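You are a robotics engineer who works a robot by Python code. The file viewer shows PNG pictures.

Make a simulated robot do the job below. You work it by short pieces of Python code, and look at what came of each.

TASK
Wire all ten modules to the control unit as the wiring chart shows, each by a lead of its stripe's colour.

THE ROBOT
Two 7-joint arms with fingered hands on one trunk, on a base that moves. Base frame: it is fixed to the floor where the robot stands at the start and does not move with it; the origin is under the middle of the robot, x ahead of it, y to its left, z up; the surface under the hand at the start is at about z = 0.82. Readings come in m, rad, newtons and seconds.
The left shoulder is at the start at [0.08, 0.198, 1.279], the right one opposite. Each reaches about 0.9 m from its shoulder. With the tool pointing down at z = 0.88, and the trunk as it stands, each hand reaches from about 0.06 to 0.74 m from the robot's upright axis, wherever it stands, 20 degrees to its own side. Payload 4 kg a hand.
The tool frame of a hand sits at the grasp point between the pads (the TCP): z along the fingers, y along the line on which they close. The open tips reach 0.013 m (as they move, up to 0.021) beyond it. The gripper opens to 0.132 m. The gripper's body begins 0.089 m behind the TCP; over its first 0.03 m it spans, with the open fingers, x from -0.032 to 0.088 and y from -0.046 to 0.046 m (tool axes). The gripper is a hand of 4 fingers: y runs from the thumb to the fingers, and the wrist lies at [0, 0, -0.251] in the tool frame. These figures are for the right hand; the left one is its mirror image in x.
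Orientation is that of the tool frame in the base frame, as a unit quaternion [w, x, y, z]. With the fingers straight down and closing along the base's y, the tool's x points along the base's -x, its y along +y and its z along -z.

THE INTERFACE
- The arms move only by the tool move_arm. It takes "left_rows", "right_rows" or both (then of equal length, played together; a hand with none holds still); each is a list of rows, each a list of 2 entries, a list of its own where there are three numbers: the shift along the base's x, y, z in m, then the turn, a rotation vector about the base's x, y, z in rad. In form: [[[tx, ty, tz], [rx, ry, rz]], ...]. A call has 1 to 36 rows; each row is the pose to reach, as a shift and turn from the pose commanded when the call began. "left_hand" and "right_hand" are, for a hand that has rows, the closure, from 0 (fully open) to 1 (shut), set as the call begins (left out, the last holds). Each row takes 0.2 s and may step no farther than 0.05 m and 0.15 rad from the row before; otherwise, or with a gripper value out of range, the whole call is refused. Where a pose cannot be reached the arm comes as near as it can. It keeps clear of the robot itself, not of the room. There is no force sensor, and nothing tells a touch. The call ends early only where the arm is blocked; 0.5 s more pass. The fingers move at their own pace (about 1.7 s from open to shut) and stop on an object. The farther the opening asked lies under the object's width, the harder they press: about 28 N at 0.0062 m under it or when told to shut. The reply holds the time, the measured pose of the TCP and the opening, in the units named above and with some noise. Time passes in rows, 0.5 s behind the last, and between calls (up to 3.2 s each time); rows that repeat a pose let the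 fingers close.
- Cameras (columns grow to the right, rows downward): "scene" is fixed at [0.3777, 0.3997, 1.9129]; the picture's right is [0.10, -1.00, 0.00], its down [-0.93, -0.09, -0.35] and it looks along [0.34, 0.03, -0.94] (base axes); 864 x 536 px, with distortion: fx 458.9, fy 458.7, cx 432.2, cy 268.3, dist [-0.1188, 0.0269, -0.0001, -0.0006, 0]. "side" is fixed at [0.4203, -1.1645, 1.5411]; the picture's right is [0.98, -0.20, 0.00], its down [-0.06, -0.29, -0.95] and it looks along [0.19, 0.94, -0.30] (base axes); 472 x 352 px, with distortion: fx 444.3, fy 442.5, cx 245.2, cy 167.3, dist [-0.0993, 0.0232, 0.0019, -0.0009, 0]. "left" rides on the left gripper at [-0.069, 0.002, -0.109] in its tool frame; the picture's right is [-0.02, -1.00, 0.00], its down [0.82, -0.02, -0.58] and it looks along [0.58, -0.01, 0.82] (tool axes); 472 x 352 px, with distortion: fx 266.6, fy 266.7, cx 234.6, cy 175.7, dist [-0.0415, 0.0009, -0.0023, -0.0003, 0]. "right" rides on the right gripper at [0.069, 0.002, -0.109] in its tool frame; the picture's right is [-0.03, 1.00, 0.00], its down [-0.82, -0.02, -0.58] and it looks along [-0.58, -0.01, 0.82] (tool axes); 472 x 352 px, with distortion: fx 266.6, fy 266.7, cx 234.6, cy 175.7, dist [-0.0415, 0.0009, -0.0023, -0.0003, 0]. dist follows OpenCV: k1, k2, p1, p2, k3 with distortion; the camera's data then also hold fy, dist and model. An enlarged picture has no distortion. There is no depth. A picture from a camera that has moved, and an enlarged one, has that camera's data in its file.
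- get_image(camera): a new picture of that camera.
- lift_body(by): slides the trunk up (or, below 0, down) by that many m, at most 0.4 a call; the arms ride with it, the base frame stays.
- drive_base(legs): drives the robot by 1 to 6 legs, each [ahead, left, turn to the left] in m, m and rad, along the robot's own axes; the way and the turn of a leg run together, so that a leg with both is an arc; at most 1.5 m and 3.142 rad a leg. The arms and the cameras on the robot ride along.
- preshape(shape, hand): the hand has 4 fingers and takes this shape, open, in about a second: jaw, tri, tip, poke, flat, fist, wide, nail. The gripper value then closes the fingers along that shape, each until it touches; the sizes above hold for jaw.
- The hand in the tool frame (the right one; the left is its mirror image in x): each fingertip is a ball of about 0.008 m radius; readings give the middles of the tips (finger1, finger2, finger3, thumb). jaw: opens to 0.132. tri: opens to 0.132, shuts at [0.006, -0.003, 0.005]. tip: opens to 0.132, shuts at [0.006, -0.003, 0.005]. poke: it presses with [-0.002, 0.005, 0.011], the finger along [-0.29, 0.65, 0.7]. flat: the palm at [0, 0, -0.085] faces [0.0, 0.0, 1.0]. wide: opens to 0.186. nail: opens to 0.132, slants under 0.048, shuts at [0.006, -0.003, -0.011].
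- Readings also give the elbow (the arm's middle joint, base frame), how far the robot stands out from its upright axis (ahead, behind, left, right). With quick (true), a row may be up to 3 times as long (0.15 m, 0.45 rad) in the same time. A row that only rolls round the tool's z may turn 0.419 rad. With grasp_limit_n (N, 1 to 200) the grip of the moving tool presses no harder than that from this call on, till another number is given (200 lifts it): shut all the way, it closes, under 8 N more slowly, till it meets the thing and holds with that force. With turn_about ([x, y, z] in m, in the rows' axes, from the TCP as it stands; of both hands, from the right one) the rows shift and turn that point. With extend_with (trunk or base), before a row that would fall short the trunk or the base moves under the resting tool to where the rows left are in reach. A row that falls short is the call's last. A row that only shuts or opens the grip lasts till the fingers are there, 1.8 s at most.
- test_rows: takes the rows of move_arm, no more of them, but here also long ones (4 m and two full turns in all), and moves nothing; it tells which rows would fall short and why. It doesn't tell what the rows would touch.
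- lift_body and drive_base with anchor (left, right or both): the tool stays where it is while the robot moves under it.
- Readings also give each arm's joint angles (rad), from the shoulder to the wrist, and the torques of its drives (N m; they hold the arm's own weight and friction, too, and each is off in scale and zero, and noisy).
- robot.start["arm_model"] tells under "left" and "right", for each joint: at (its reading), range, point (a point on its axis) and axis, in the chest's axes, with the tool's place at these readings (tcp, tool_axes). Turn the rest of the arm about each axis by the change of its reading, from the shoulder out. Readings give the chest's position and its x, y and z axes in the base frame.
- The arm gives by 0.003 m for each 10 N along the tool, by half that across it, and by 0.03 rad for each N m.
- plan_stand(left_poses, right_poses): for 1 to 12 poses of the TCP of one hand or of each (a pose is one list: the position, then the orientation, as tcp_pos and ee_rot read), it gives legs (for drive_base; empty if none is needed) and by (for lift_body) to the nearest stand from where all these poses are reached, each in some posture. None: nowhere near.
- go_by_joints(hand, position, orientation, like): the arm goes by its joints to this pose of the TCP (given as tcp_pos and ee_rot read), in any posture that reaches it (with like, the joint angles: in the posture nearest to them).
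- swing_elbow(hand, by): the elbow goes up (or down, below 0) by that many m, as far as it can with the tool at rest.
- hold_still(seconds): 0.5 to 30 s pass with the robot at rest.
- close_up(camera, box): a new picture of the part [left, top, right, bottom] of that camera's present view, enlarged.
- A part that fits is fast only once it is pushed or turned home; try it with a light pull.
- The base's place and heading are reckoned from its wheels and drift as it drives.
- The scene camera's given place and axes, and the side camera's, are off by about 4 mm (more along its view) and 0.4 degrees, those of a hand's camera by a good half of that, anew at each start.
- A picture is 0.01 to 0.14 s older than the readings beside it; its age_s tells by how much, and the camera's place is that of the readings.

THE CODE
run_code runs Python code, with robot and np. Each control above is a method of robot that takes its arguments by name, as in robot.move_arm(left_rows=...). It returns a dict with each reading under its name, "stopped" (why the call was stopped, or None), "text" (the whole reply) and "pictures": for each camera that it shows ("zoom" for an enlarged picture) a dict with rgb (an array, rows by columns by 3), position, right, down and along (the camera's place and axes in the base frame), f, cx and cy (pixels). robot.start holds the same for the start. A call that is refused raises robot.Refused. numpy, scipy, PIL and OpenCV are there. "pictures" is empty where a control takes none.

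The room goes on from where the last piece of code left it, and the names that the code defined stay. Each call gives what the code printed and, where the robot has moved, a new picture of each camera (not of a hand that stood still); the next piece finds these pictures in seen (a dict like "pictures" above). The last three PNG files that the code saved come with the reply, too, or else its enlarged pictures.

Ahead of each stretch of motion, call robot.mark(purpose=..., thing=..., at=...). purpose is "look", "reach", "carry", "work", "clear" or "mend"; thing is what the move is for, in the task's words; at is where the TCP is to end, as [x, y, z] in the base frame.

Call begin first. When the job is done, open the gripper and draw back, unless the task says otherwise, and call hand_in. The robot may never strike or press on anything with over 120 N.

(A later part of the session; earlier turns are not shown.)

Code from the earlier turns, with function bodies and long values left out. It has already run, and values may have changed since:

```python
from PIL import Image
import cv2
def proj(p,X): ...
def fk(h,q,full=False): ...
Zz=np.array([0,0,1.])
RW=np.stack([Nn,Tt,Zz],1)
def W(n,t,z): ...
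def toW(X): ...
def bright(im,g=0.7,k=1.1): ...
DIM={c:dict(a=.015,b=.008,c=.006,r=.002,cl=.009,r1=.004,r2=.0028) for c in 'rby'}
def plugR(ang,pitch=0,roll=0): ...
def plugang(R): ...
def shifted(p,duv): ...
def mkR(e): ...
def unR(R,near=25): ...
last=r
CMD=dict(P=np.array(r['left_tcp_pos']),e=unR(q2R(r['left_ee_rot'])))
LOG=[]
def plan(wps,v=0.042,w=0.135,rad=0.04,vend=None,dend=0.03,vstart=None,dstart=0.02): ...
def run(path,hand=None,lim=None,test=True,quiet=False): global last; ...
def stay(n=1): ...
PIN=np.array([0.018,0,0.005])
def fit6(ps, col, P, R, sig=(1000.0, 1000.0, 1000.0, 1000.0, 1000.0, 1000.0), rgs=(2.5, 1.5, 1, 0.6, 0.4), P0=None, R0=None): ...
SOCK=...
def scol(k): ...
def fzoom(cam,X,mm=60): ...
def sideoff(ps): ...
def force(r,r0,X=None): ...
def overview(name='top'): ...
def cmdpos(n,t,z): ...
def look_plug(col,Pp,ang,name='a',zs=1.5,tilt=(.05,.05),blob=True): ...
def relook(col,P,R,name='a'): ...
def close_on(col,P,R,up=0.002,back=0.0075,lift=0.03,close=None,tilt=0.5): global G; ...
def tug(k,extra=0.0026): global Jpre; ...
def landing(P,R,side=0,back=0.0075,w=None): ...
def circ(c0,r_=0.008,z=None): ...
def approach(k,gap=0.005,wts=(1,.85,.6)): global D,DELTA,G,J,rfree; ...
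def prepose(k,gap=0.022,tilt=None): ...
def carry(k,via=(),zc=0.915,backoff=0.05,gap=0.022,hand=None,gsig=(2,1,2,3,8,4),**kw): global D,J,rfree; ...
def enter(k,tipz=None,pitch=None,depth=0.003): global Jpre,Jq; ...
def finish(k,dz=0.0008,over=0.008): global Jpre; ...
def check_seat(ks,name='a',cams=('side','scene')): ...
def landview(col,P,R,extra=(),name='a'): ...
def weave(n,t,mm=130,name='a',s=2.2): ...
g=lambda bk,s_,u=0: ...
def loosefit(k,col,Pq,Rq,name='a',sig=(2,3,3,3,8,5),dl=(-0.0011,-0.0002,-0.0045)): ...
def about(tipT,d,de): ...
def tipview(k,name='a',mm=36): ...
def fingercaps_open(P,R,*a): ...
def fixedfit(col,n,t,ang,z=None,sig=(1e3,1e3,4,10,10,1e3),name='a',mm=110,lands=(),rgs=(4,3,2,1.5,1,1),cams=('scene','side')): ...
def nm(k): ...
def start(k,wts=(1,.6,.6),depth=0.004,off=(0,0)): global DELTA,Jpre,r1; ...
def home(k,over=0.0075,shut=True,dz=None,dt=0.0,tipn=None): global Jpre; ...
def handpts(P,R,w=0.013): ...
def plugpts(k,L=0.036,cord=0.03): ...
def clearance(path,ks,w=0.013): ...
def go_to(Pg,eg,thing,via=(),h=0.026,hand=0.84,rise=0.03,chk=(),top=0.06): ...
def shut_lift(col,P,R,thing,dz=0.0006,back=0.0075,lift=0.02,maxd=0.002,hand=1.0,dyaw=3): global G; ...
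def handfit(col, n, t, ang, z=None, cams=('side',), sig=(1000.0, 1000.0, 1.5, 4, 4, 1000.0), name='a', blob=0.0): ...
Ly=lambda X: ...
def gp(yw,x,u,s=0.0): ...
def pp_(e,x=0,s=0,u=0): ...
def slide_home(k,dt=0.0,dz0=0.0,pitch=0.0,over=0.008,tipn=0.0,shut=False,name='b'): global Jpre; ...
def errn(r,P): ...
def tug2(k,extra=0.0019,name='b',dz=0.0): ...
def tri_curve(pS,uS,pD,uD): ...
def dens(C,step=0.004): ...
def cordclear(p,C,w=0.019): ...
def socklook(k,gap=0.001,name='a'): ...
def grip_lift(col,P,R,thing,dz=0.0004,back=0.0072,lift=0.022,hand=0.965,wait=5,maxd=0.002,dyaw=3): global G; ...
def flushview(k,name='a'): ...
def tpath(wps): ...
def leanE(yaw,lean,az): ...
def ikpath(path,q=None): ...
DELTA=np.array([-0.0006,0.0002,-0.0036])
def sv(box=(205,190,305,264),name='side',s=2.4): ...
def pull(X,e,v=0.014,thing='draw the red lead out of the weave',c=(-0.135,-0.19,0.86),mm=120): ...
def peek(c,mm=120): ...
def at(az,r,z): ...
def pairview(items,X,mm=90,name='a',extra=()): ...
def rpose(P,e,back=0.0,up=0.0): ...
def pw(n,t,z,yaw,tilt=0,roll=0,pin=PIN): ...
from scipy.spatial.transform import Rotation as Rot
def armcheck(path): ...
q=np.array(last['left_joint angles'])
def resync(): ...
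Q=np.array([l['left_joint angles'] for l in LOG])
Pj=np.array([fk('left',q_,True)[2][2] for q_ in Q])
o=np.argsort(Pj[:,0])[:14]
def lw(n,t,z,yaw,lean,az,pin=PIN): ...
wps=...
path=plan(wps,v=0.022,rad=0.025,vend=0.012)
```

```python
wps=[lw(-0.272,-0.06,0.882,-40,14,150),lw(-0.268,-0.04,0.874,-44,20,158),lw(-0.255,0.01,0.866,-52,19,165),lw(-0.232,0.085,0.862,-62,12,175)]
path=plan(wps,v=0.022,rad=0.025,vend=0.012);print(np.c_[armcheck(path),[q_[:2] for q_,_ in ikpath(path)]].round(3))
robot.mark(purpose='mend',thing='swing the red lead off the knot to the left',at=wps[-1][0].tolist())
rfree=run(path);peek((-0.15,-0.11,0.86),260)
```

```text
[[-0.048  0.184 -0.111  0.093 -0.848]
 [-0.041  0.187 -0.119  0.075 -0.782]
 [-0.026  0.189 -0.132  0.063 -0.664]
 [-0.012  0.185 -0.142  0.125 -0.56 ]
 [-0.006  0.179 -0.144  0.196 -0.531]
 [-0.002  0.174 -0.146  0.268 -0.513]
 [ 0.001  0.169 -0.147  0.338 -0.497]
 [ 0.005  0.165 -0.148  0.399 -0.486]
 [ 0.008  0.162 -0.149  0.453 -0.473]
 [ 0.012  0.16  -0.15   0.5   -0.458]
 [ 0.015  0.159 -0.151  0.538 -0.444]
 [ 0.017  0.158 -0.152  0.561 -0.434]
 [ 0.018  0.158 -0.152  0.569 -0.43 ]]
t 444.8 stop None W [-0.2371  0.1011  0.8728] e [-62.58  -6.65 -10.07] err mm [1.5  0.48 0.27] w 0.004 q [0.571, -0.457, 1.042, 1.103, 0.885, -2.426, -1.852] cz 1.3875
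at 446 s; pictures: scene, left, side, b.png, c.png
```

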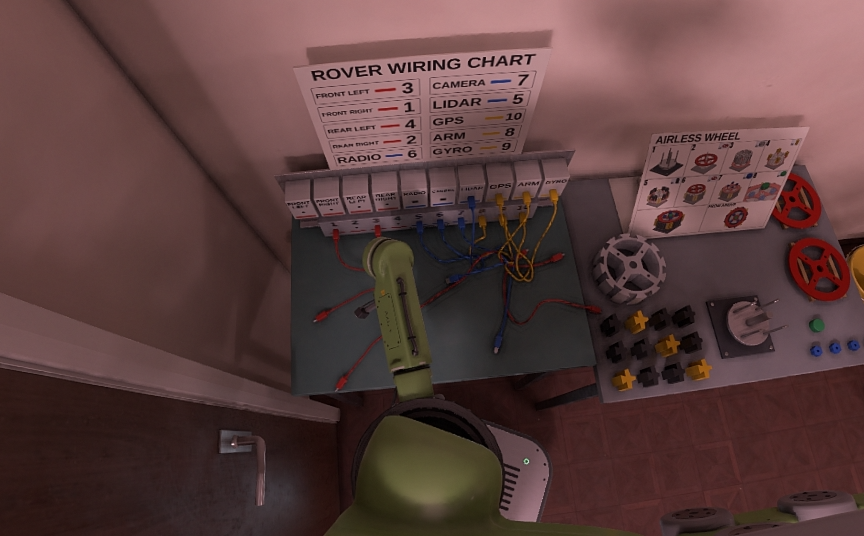

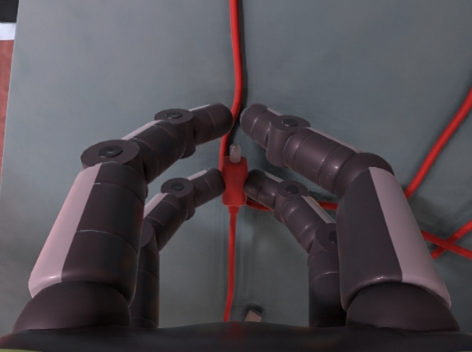

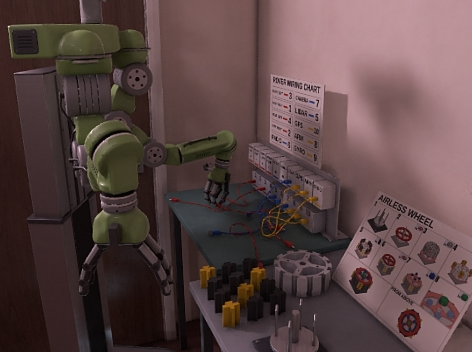

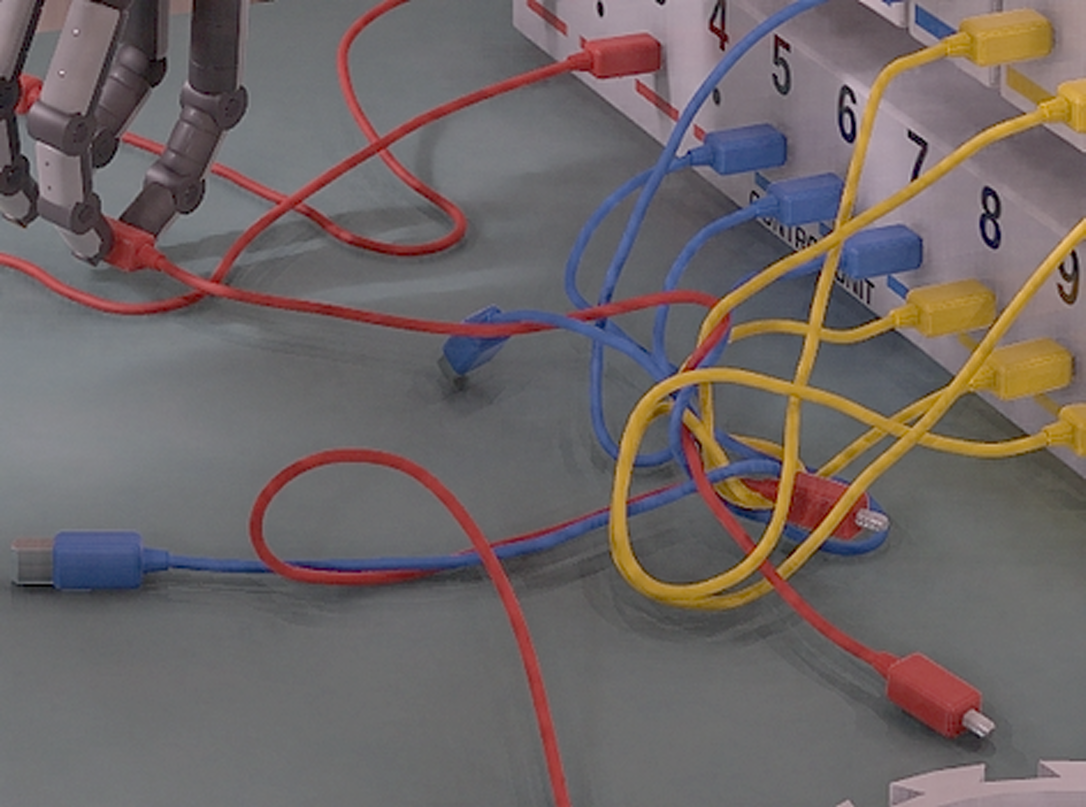

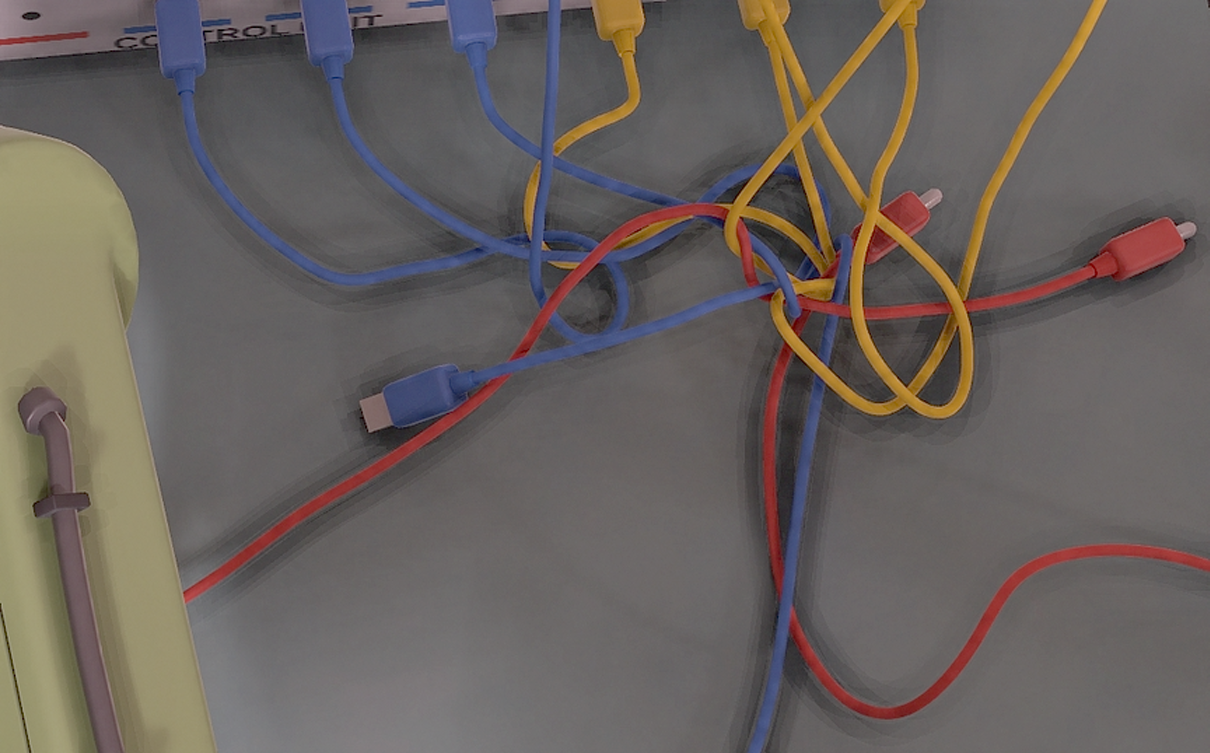

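```python
def pullp(wp,v=0.014,thing='draw the red lead out of the knot',c=(-0.13,-0.17,0.865),mm=170):
    robot.mark(purpose='work',thing=thing,at=wp[0].tolist())
    r=run(plan([wp],v=v));print(force(r,rfree),[t[1] for t in r['left_fingertips']]);peek(c,mm)
pullp(lw(-0.252,0.15,0.868,-66,6,175))
```

```text
t 447.7 stop None W [-0.2578  0.166   0.8766] e [-66.04  -2.8   -5.32] err mm [ 0.35 -0.22 -0.88] w 0.004 q [0.796, -0.527, 0.974, 1.302, 0.827, -2.344, -2.206] cz 1.3875
(array([-1.3,  1. , -0.6]), 3.8) [0.0087, 0.0118, -0.0115, -0.0088]
at 449 s; pictures: scene, left, side, b.png, c.png
```

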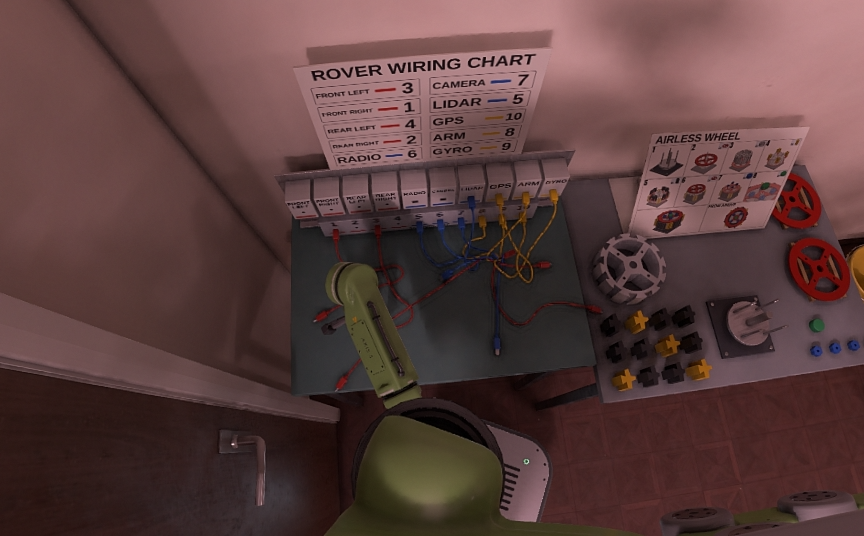

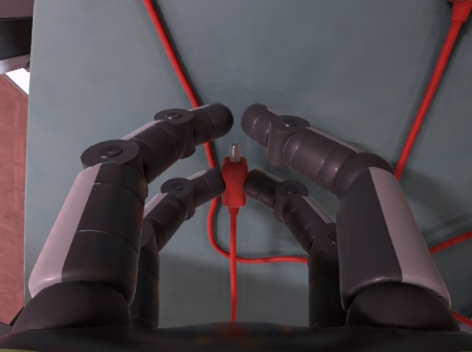

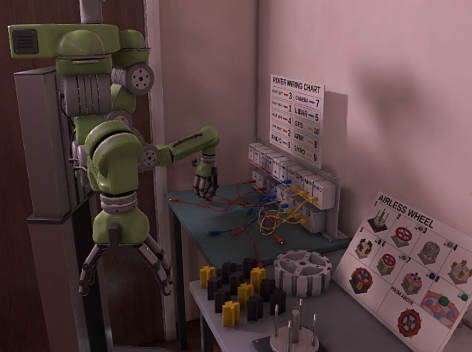

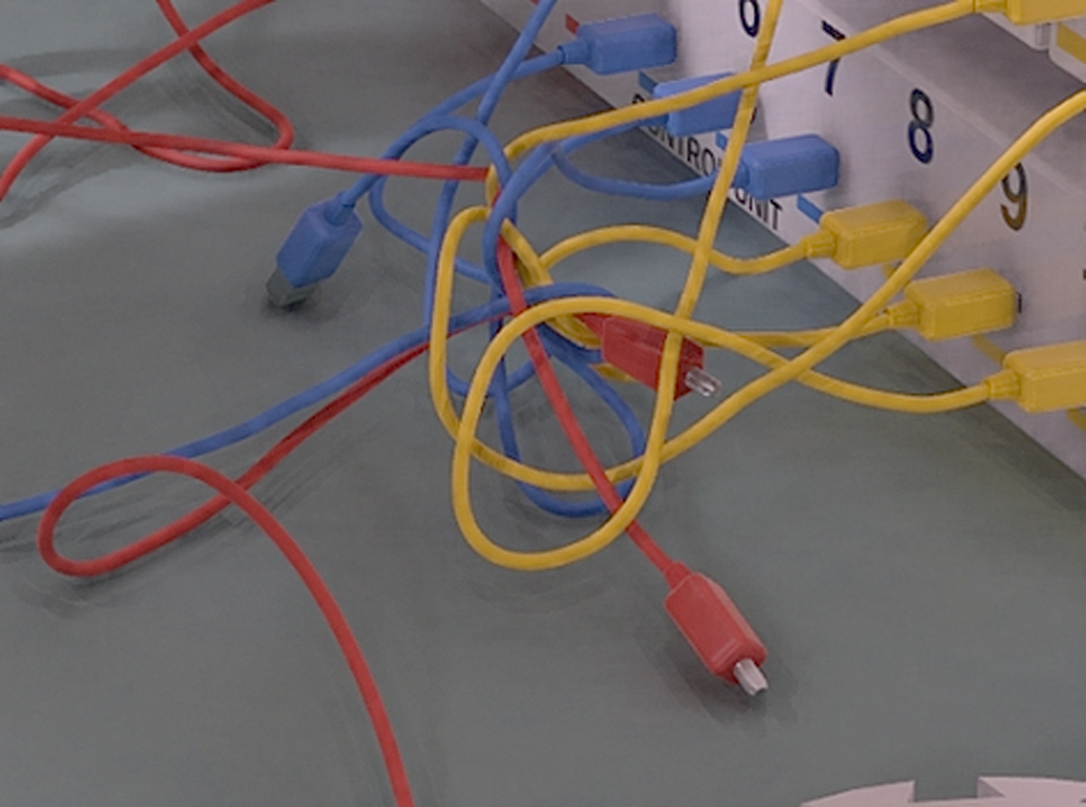

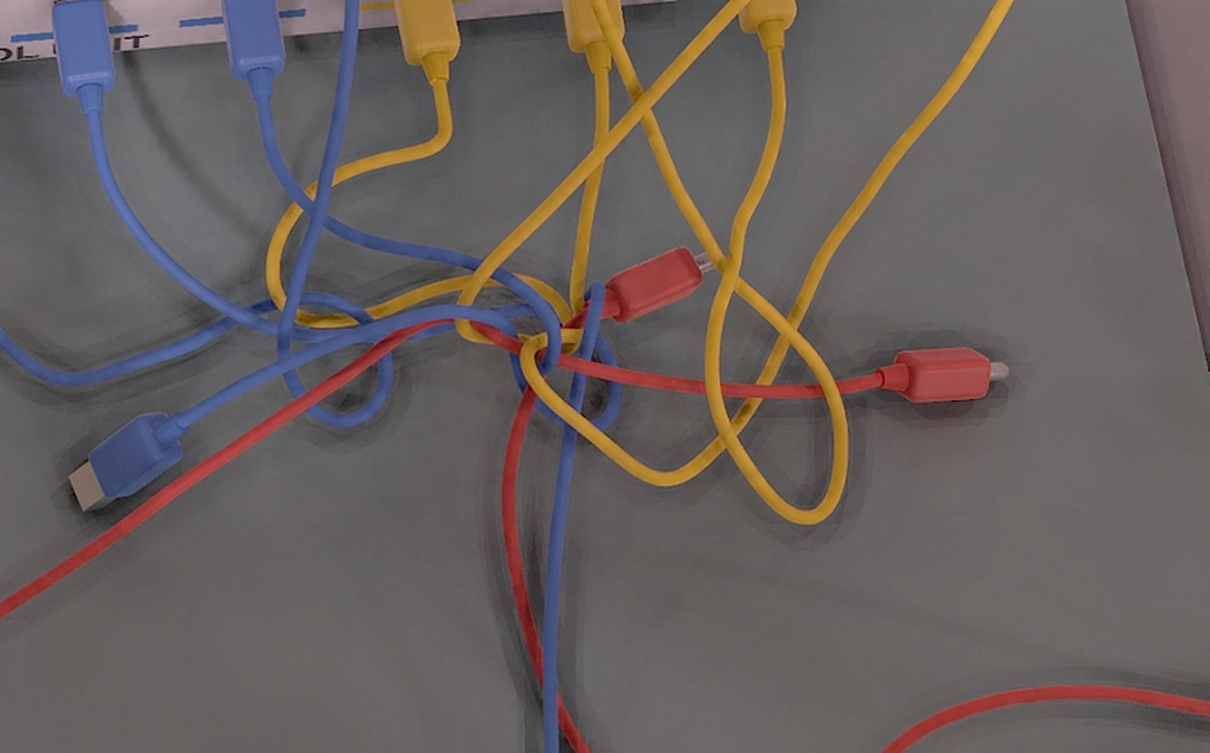

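```python
pullp(lw(-0.275,0.216,0.872,-68,2,175),v=0.014)
```

```text
t 450.7 stop None W [-0.2796  0.2317  0.8802] e [-67.76  -0.76  -1.97] err mm [ 1.41 -0.77 -0.68] w 0.004 q [1.038, -0.511, 0.915, 1.381, 0.815, -2.292, -2.51] cz 1.3875
(array([-1.7,  1.3, -0.3]), 1.7) [0.0087, 0.0107, -0.0115, -0.0088]
at 451 s; pictures: scene, left, side, b.png, c.png
```

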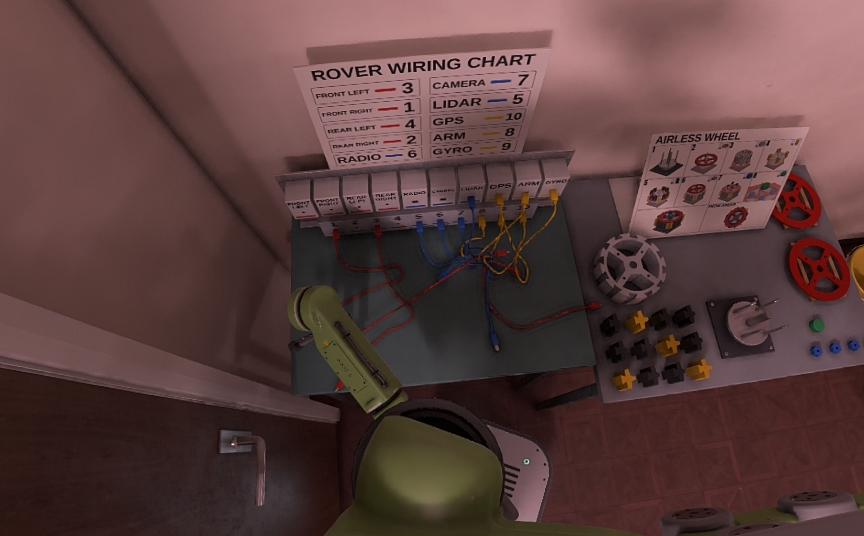

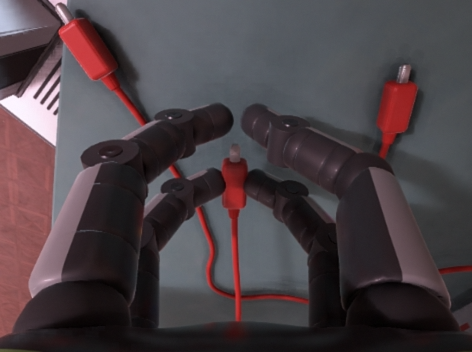

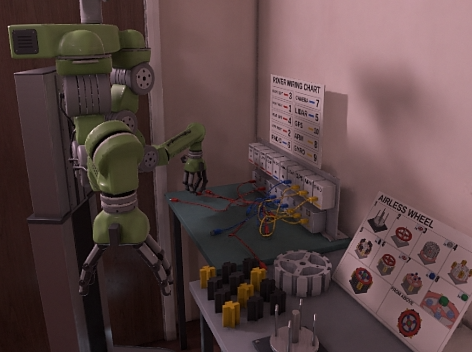

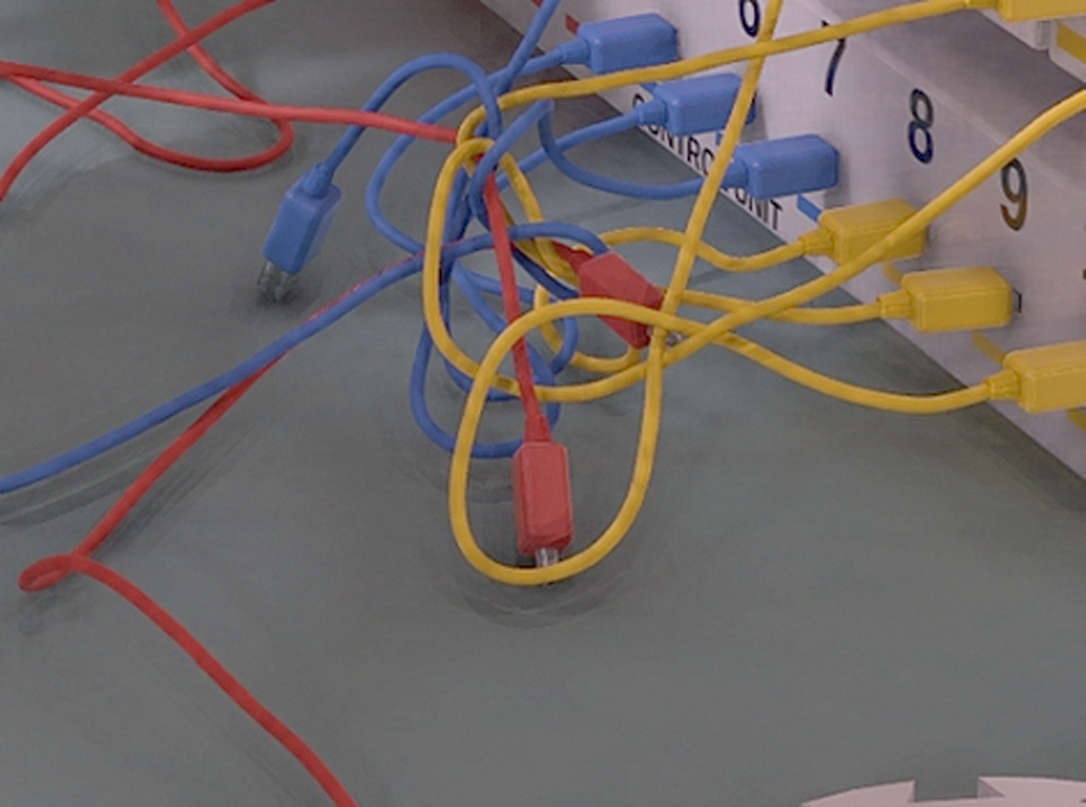

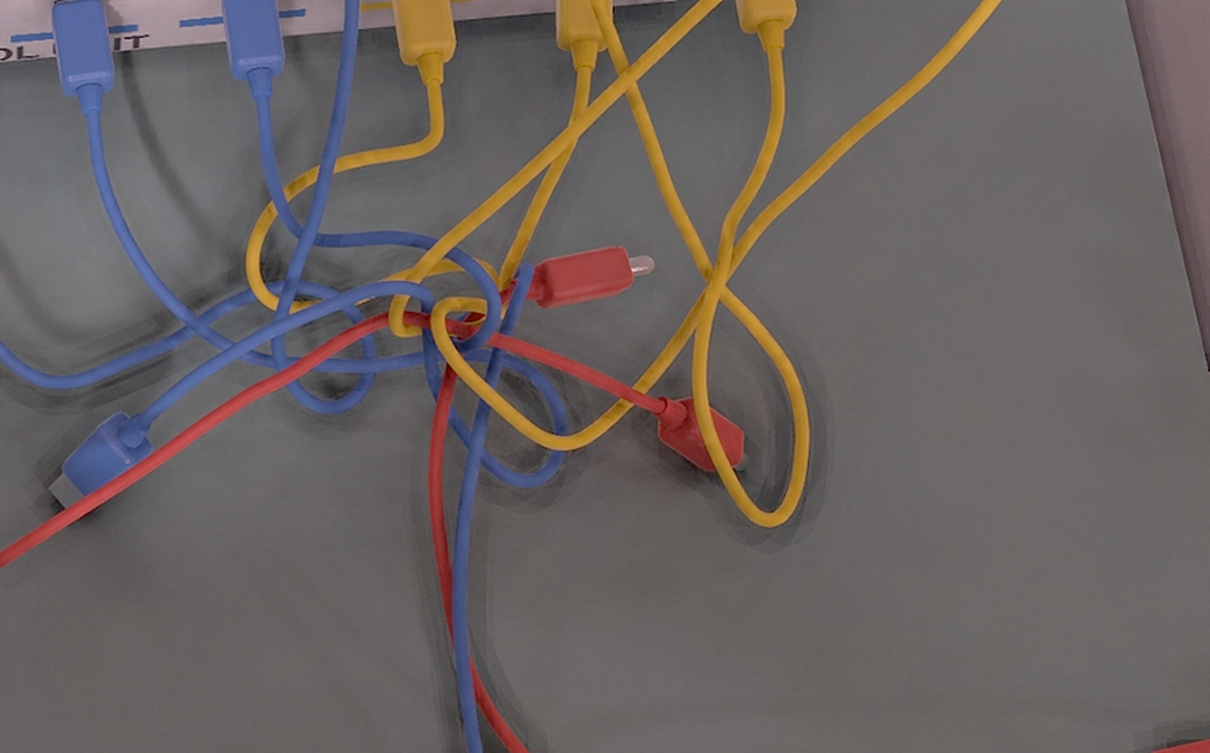

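```python
check_seat([9,'ARM','GYRO'],'a')
```

```text
9 front gap mm 1.02 t,z [2.2 0.4] [-7.9 -0.3 -1.1] 0.41 156 0.14
ARM front gap mm 1.38 t,z [ 3.1 -0.7] [-8.8  1.7 -0.3] 0.38 157 0.12
GYRO front gap mm -0.13 t,z [ 0.1 -0. ] [-0.2  0.3 -0.6] 0.19 168 0.1
at 457 s; pictures: a.png
```

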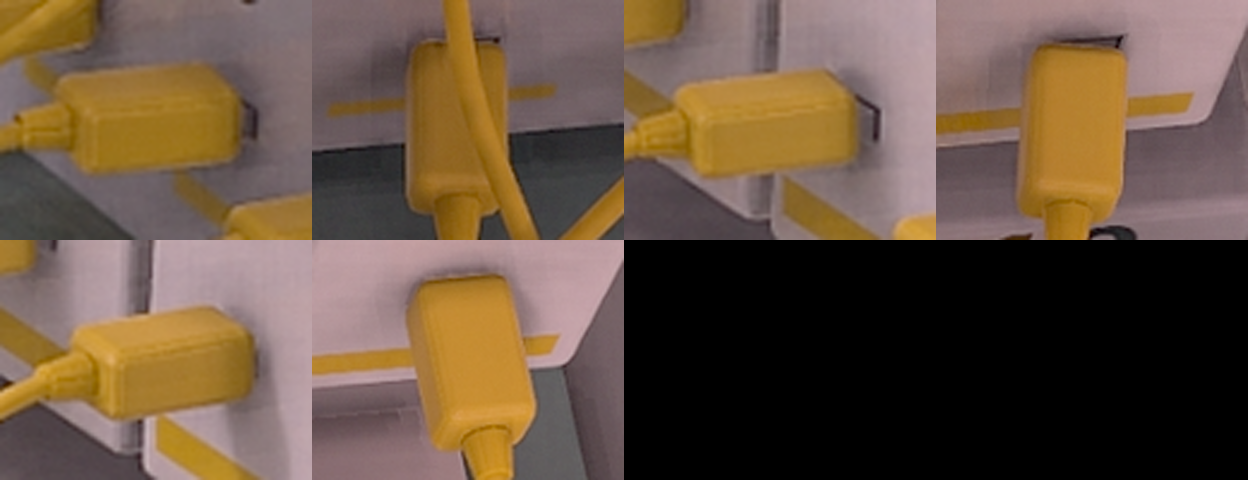

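```python
wps=[pw(-0.235,0.185,0.866,-72),pw(-0.224,0.183,0.852,-74),pw(-0.224,0.183,0.8445,-74)]
robot.mark(purpose='mend',thing='lay the red end down at the left',at=wps[-1][0].tolist())
r=run(plan(wps,v=0.02,rad=0.012,vend=0.005,dend=0.01));peek((-0.13,-0.12,0.865),260)
```

```text
t 458.5 stop None W [-0.2271  0.2008  0.8565] e [-73.96  -0.2   -0.12] err mm [1.28 0.73 3.4 ] w 0.004 q [0.888, -0.379, 0.798, 1.309, 0.744, -2.147, -2.555] cz 1.3893
at 458 s; pictures: scene, left, side, b.png, c.png
```

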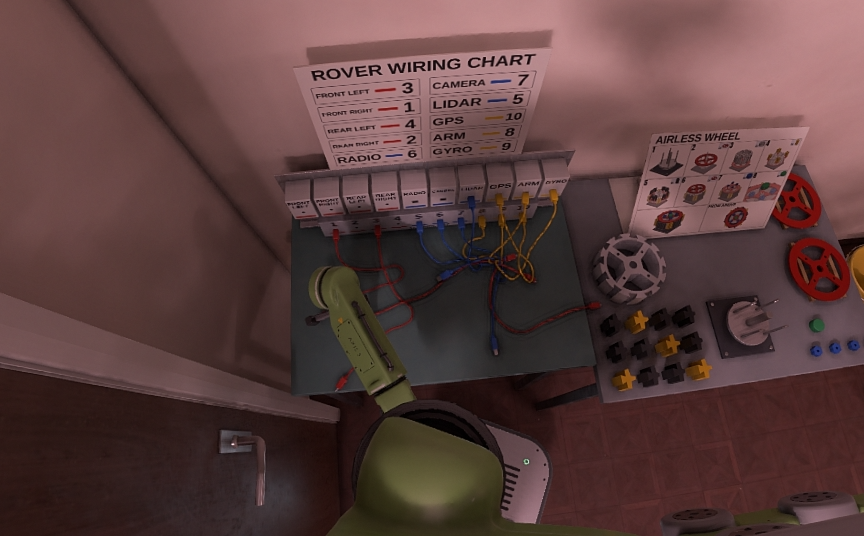

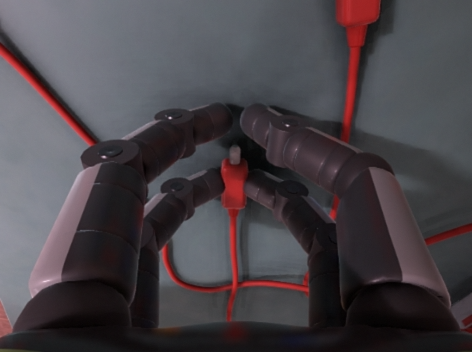

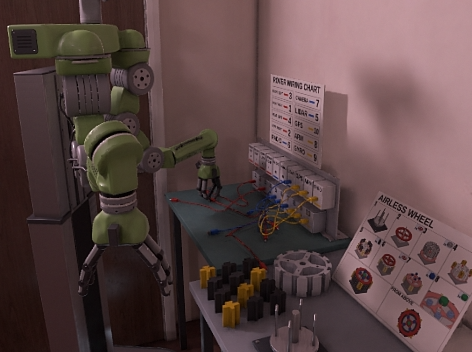

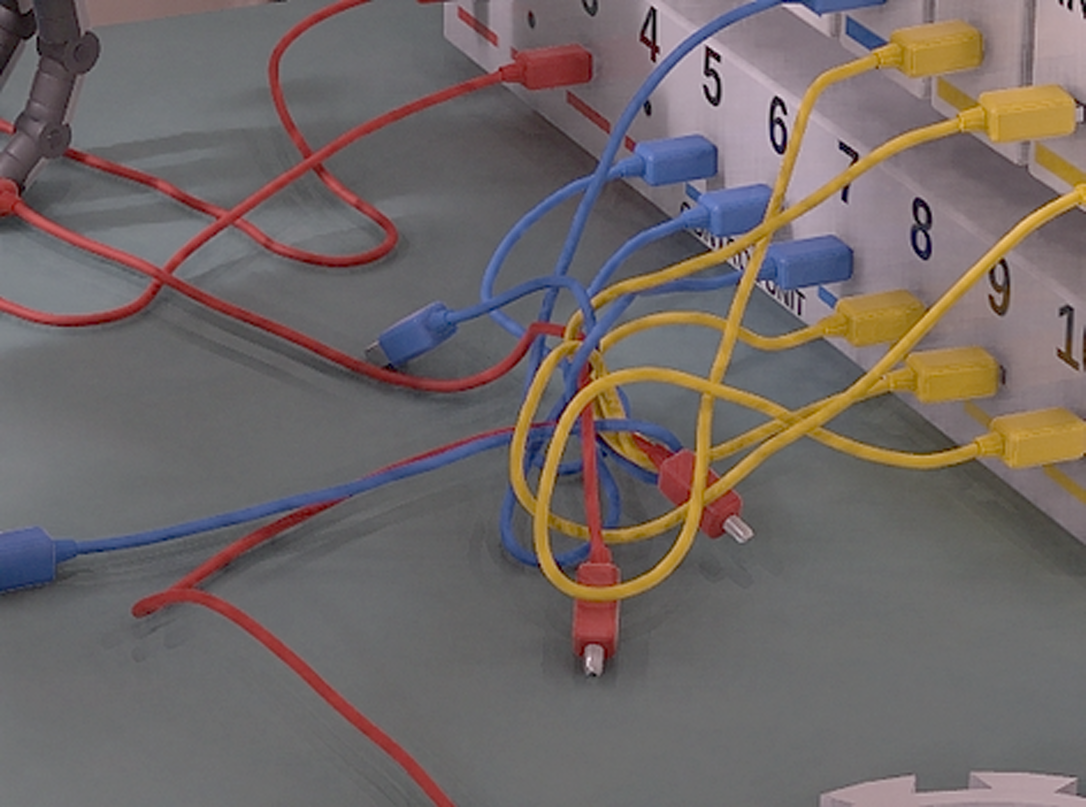

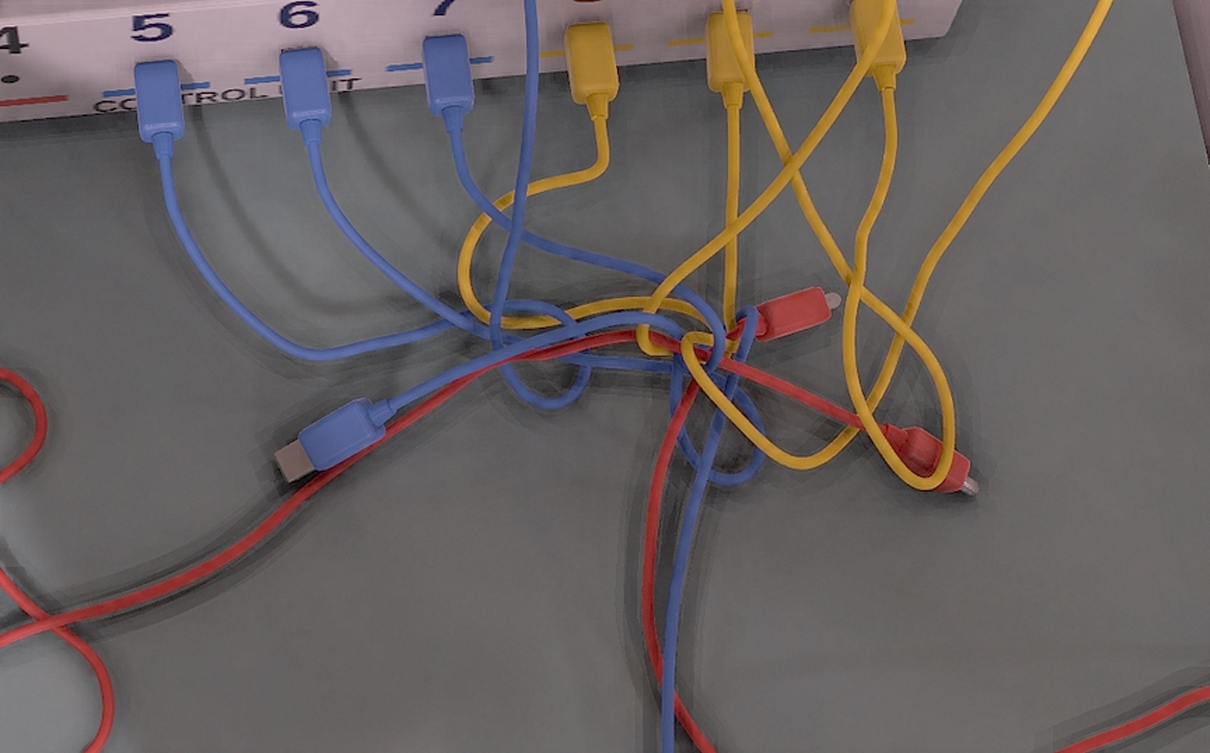

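```python
def knot(c,mm=50):
    X=W(*c);b=fzoom('side',X,mm);u=proj(b,X)[0];im=bright(b['rgb'],.5);h=110;x0=int(np.clip(u[0]-h*1.3,0,200));y0=int(np.clip(u[1]-h,0,130));Image.fromarray(cv2.resize(im[y0:y0+2*h,x0:x0+int(2.6*h)],None,fx=4.2,fy=4.2,interpolation=cv2.INTER_CUBIC)).save('b.png')
    b=fzoom('scene',X,mm);u=proj(b,X)[0];im=bright(b['rgb'],.5);h=150;x0=int(max(0,u[0]-h*1.5));y0=int(max(0,u[1]-h));Image.fromarray(cv2.resize(im[y0:y0+2*h,x0:x0+3*h],None,fx=3,fy=3,interpolation=cv2.INTER_CUBIC)).save('c.png')
knot((-0.125,-0.15,0.88))
```

```text
at 458 s; pictures: b.png, c.png
```

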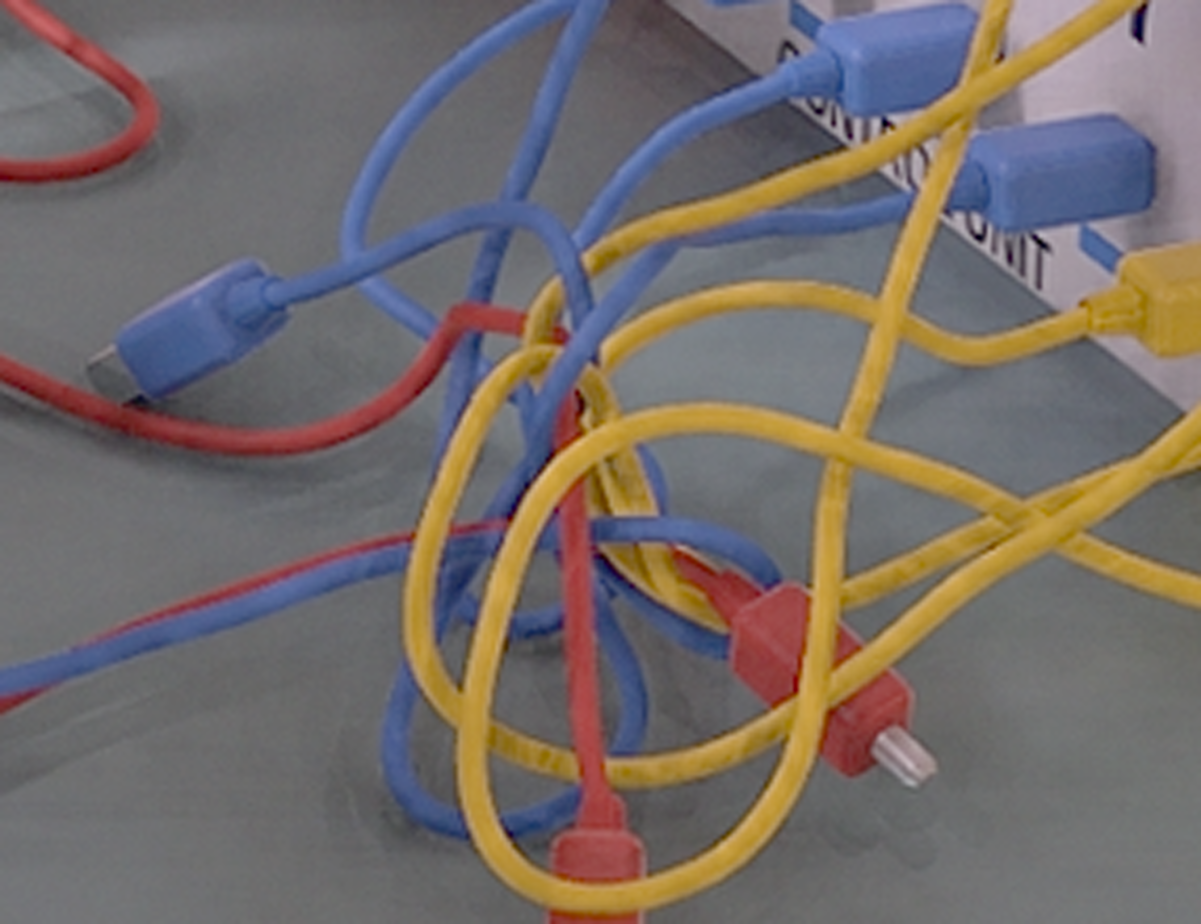

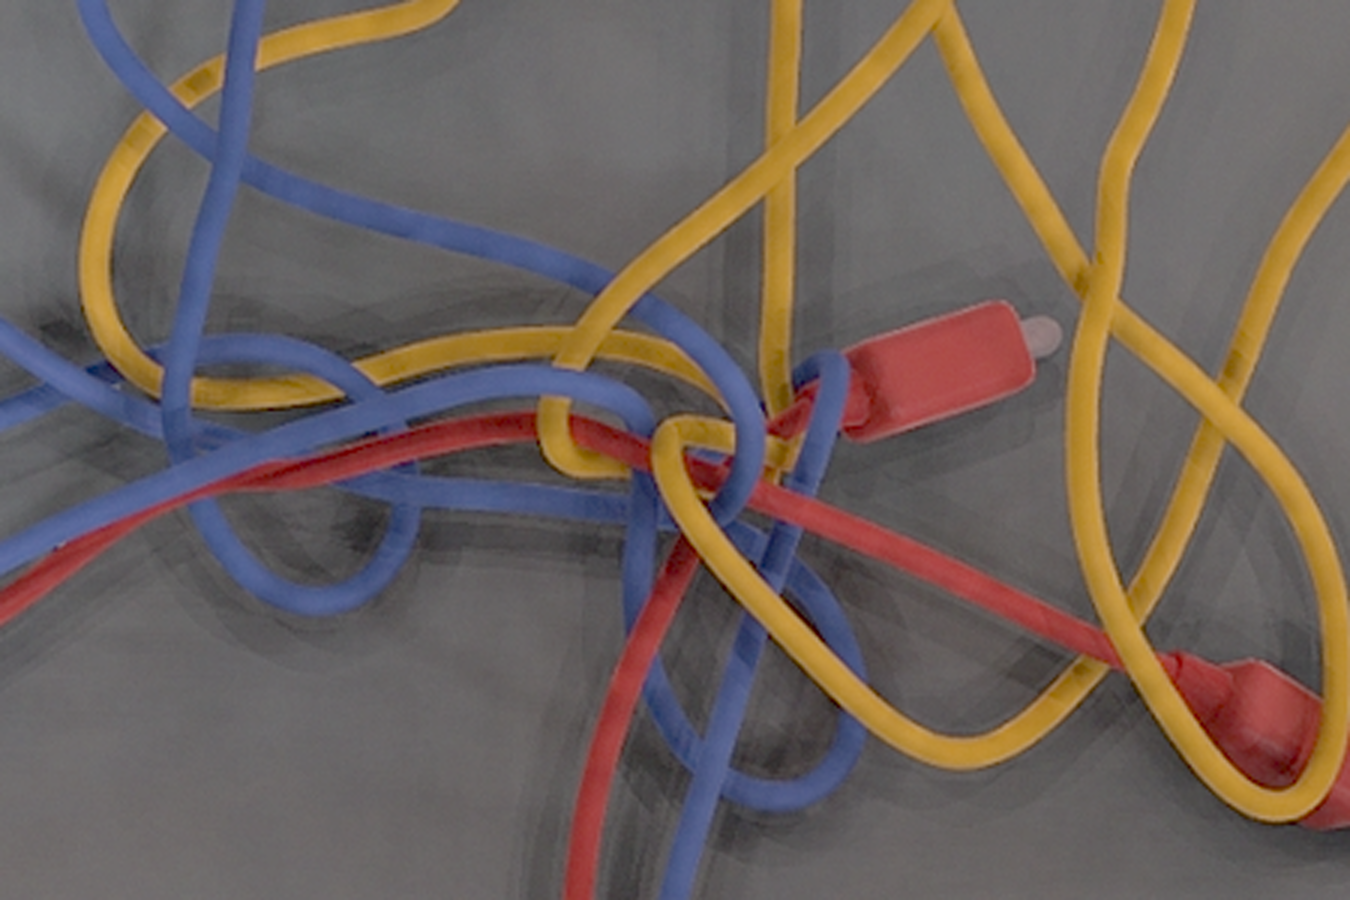

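```python
_run0=run if '_run0' not in globals() else _run0
def run(path,**kw):
    path=np.atleast_2d(path);A=armcheck(path);bad=(A[:,0]<-0.031+0.9*np.clip(0.18-A[:,1],0,0.025))&(A[:,1]<0.215)
    if bad.any() and not kw.pop('force_',False): print(A[bad].round(3),np.where(bad)[0]);raise RuntimeError('upper arm near the trunk')
    return _run0(path,**kw)
def seatfit(k):
    col=scol(k);P=W(*(SOCK[k]-[DIM[col]['a'],0,0]));ps=[]
    for cam in ('side','scene'):
        p=fzoom(cam,P);ps.append(shifted(p,sideoff(p)) if cam=='side' else p)
    P2,R2,inf=fit6(ps,col,P,plugR(0),sig=(3,2,1,1,4,6),rgs=(3,2,1.5,1,1));print(k,toW(P2),plugang(R2).round(1),inf['med'],inf['n']);return P2,R2
PA,RA=seatfit('ARM');PGy,RGy=seatfit('GYRO')
eg=np.array([plugang(RA)[0],1.5,0.]);Pg=PA-RW@DELTA-0.0075*RA[:,0]+0.0006*Zz-mkR(eg)@PIN
e0=CMD['e'].copy()
wps=[(CMD['P']+0.02*Zz,e0),(W(-0.205,0.17,0.925),np.array([-62,0,0.])),(W(-0.17,0.0,1.0),np.array([-30,0,0.])),(W(-0.10,-0.19,1.045),eg),(Pg+0.045*Zz,eg),(Pg+0.02*Zz,eg)]
path=np.r_[stay(2),plan(wps,rad=0.05,vstart=0.012,dstart=0.012,vend=0.014)];print(len(path),clearance(path,['GPS','GYRO','LIDAR'],0.019))
robot.mark(purpose='clear',thing='the red end laid down',at=wps[1][0].tolist())
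robot.mark(purpose='mend',thing='yellow plug in ARM, to unhook its cord from the red lead',at=Pg.tolist())
rfree=run(path,hand=0.84);Pq,Rq=look_plug('y',PA-RW@DELTA,eg[0],blob=False,tilt=(1,3))
```

```text
ARM [-0.015  -0.2208  0.9854] [-10.6   2.7  -1. ] 0.23 172
GYRO [-0.0135 -0.2879  0.9862] [-0.1  0.3 -0.6] 0.18 169
21 {'GPS': (np.float64(23.8), 20), 'GYRO': (np.float64(30.2), 20), 'LIDAR': (np.float64(42.8), 13)}
t 463.4 stop None W [-0.038  -0.216   1.0139] e [-10.48   1.37  -0.24] err mm [1.53 0.24 0.17] w 0.0197 q [-0.045, 0.511, 0.876, 0.365, 0.737, -2.138, -0.52] cz 1.3888
plug [-0.0144 -0.2199  0.9866] [-11.1    9.07   0.4 ] {'med': 0.53, 'n': 141, 'sd': [0.25, 0.05, 0.35, 0.6, 1.56, 0.18]}
at 463 s; pictures: scene, left, side, a.png
```

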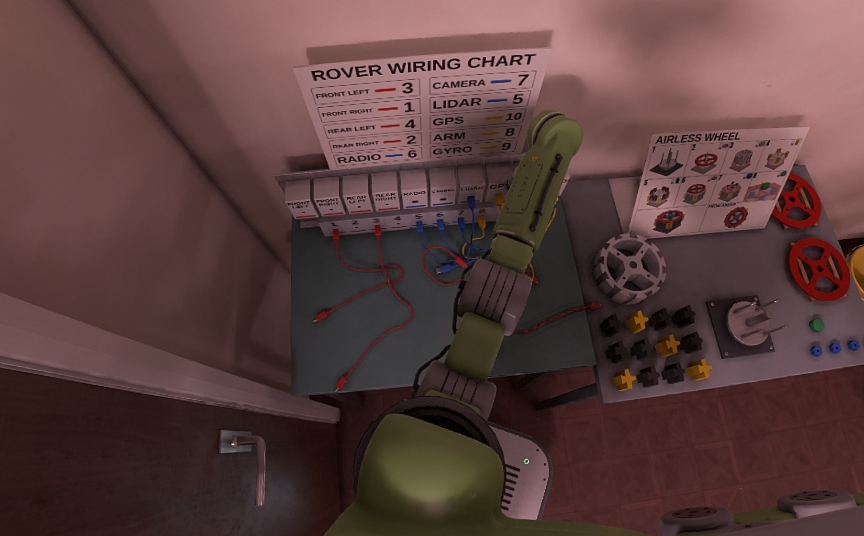

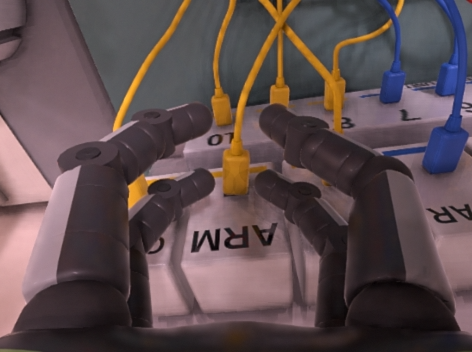

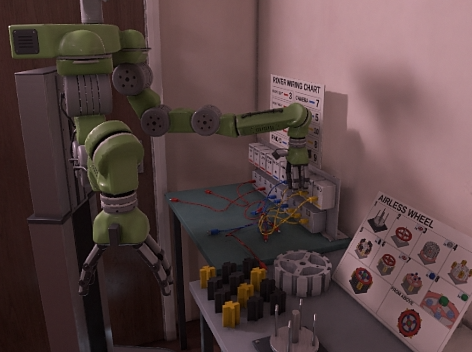

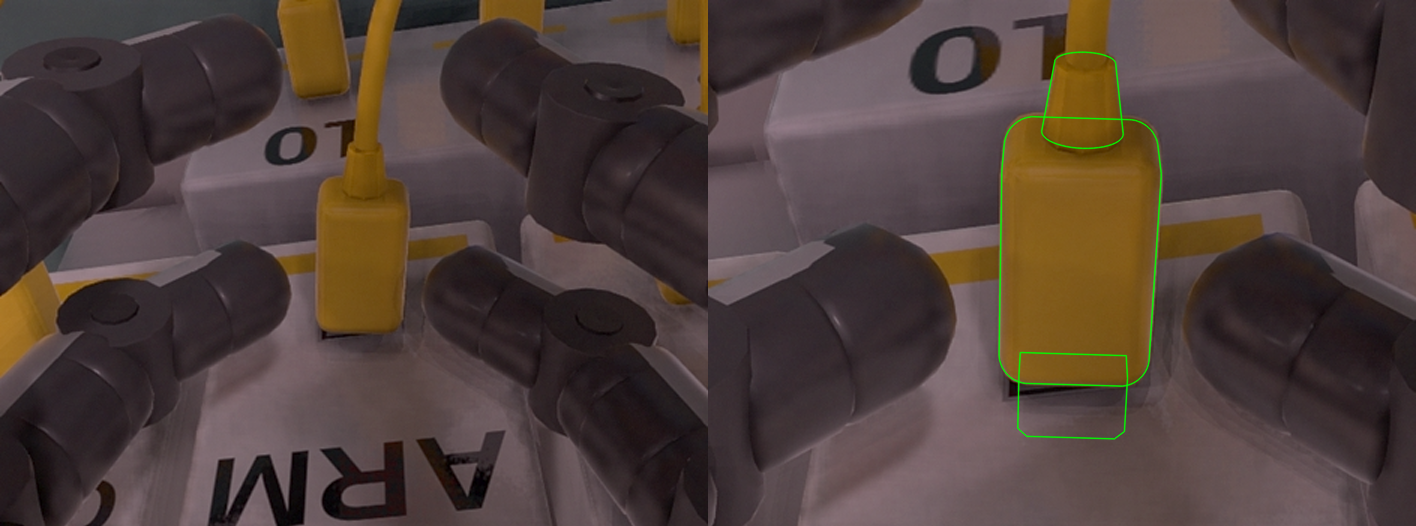

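```python
print(CMD)
overview()
```

```text
{'P': array([0.8849, 0.2362, 1.0137]), 'e': array([-10.6091,   1.5   ,   0.    ])}
at 463 s; pictures: top.png
```

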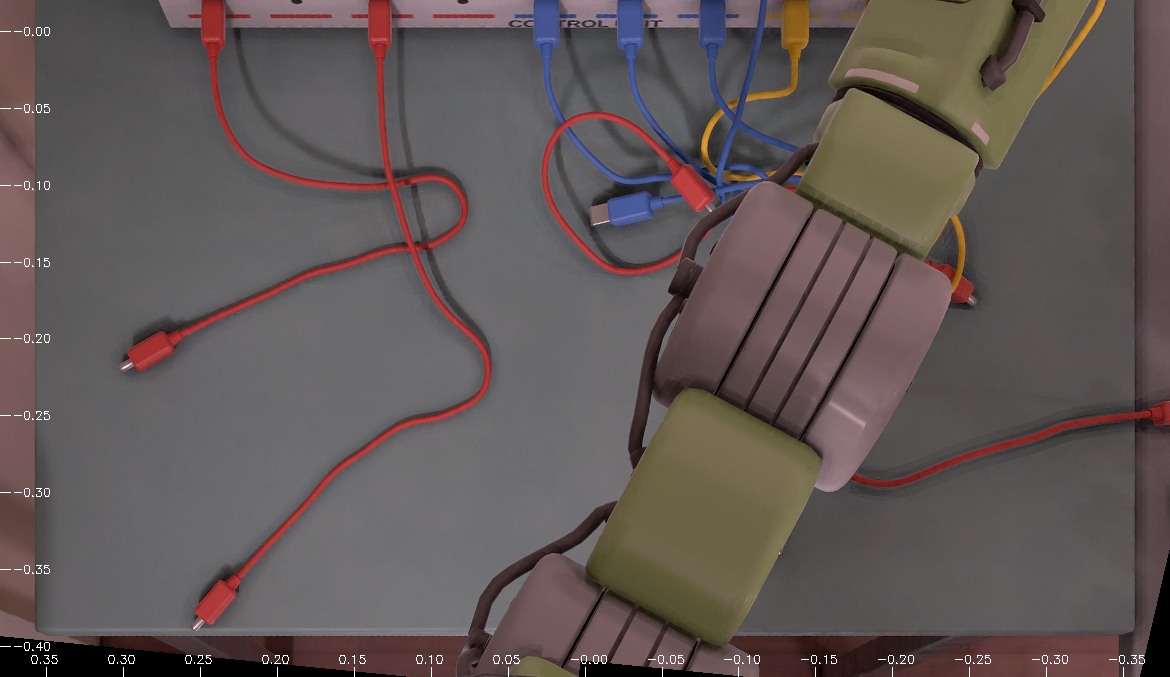

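```python
p=robot.get_image(camera='left')['pictures']['left'];Image.fromarray(cv2.resize(bright(p['rgb'],.6),None,fx=2,fy=2,interpolation=cv2.INTER_CUBIC)).save('a.png')
peek((-0.13,-0.13,0.88),260)
```

```text
at 463 s; pictures: a.png, b.png, c.png
```

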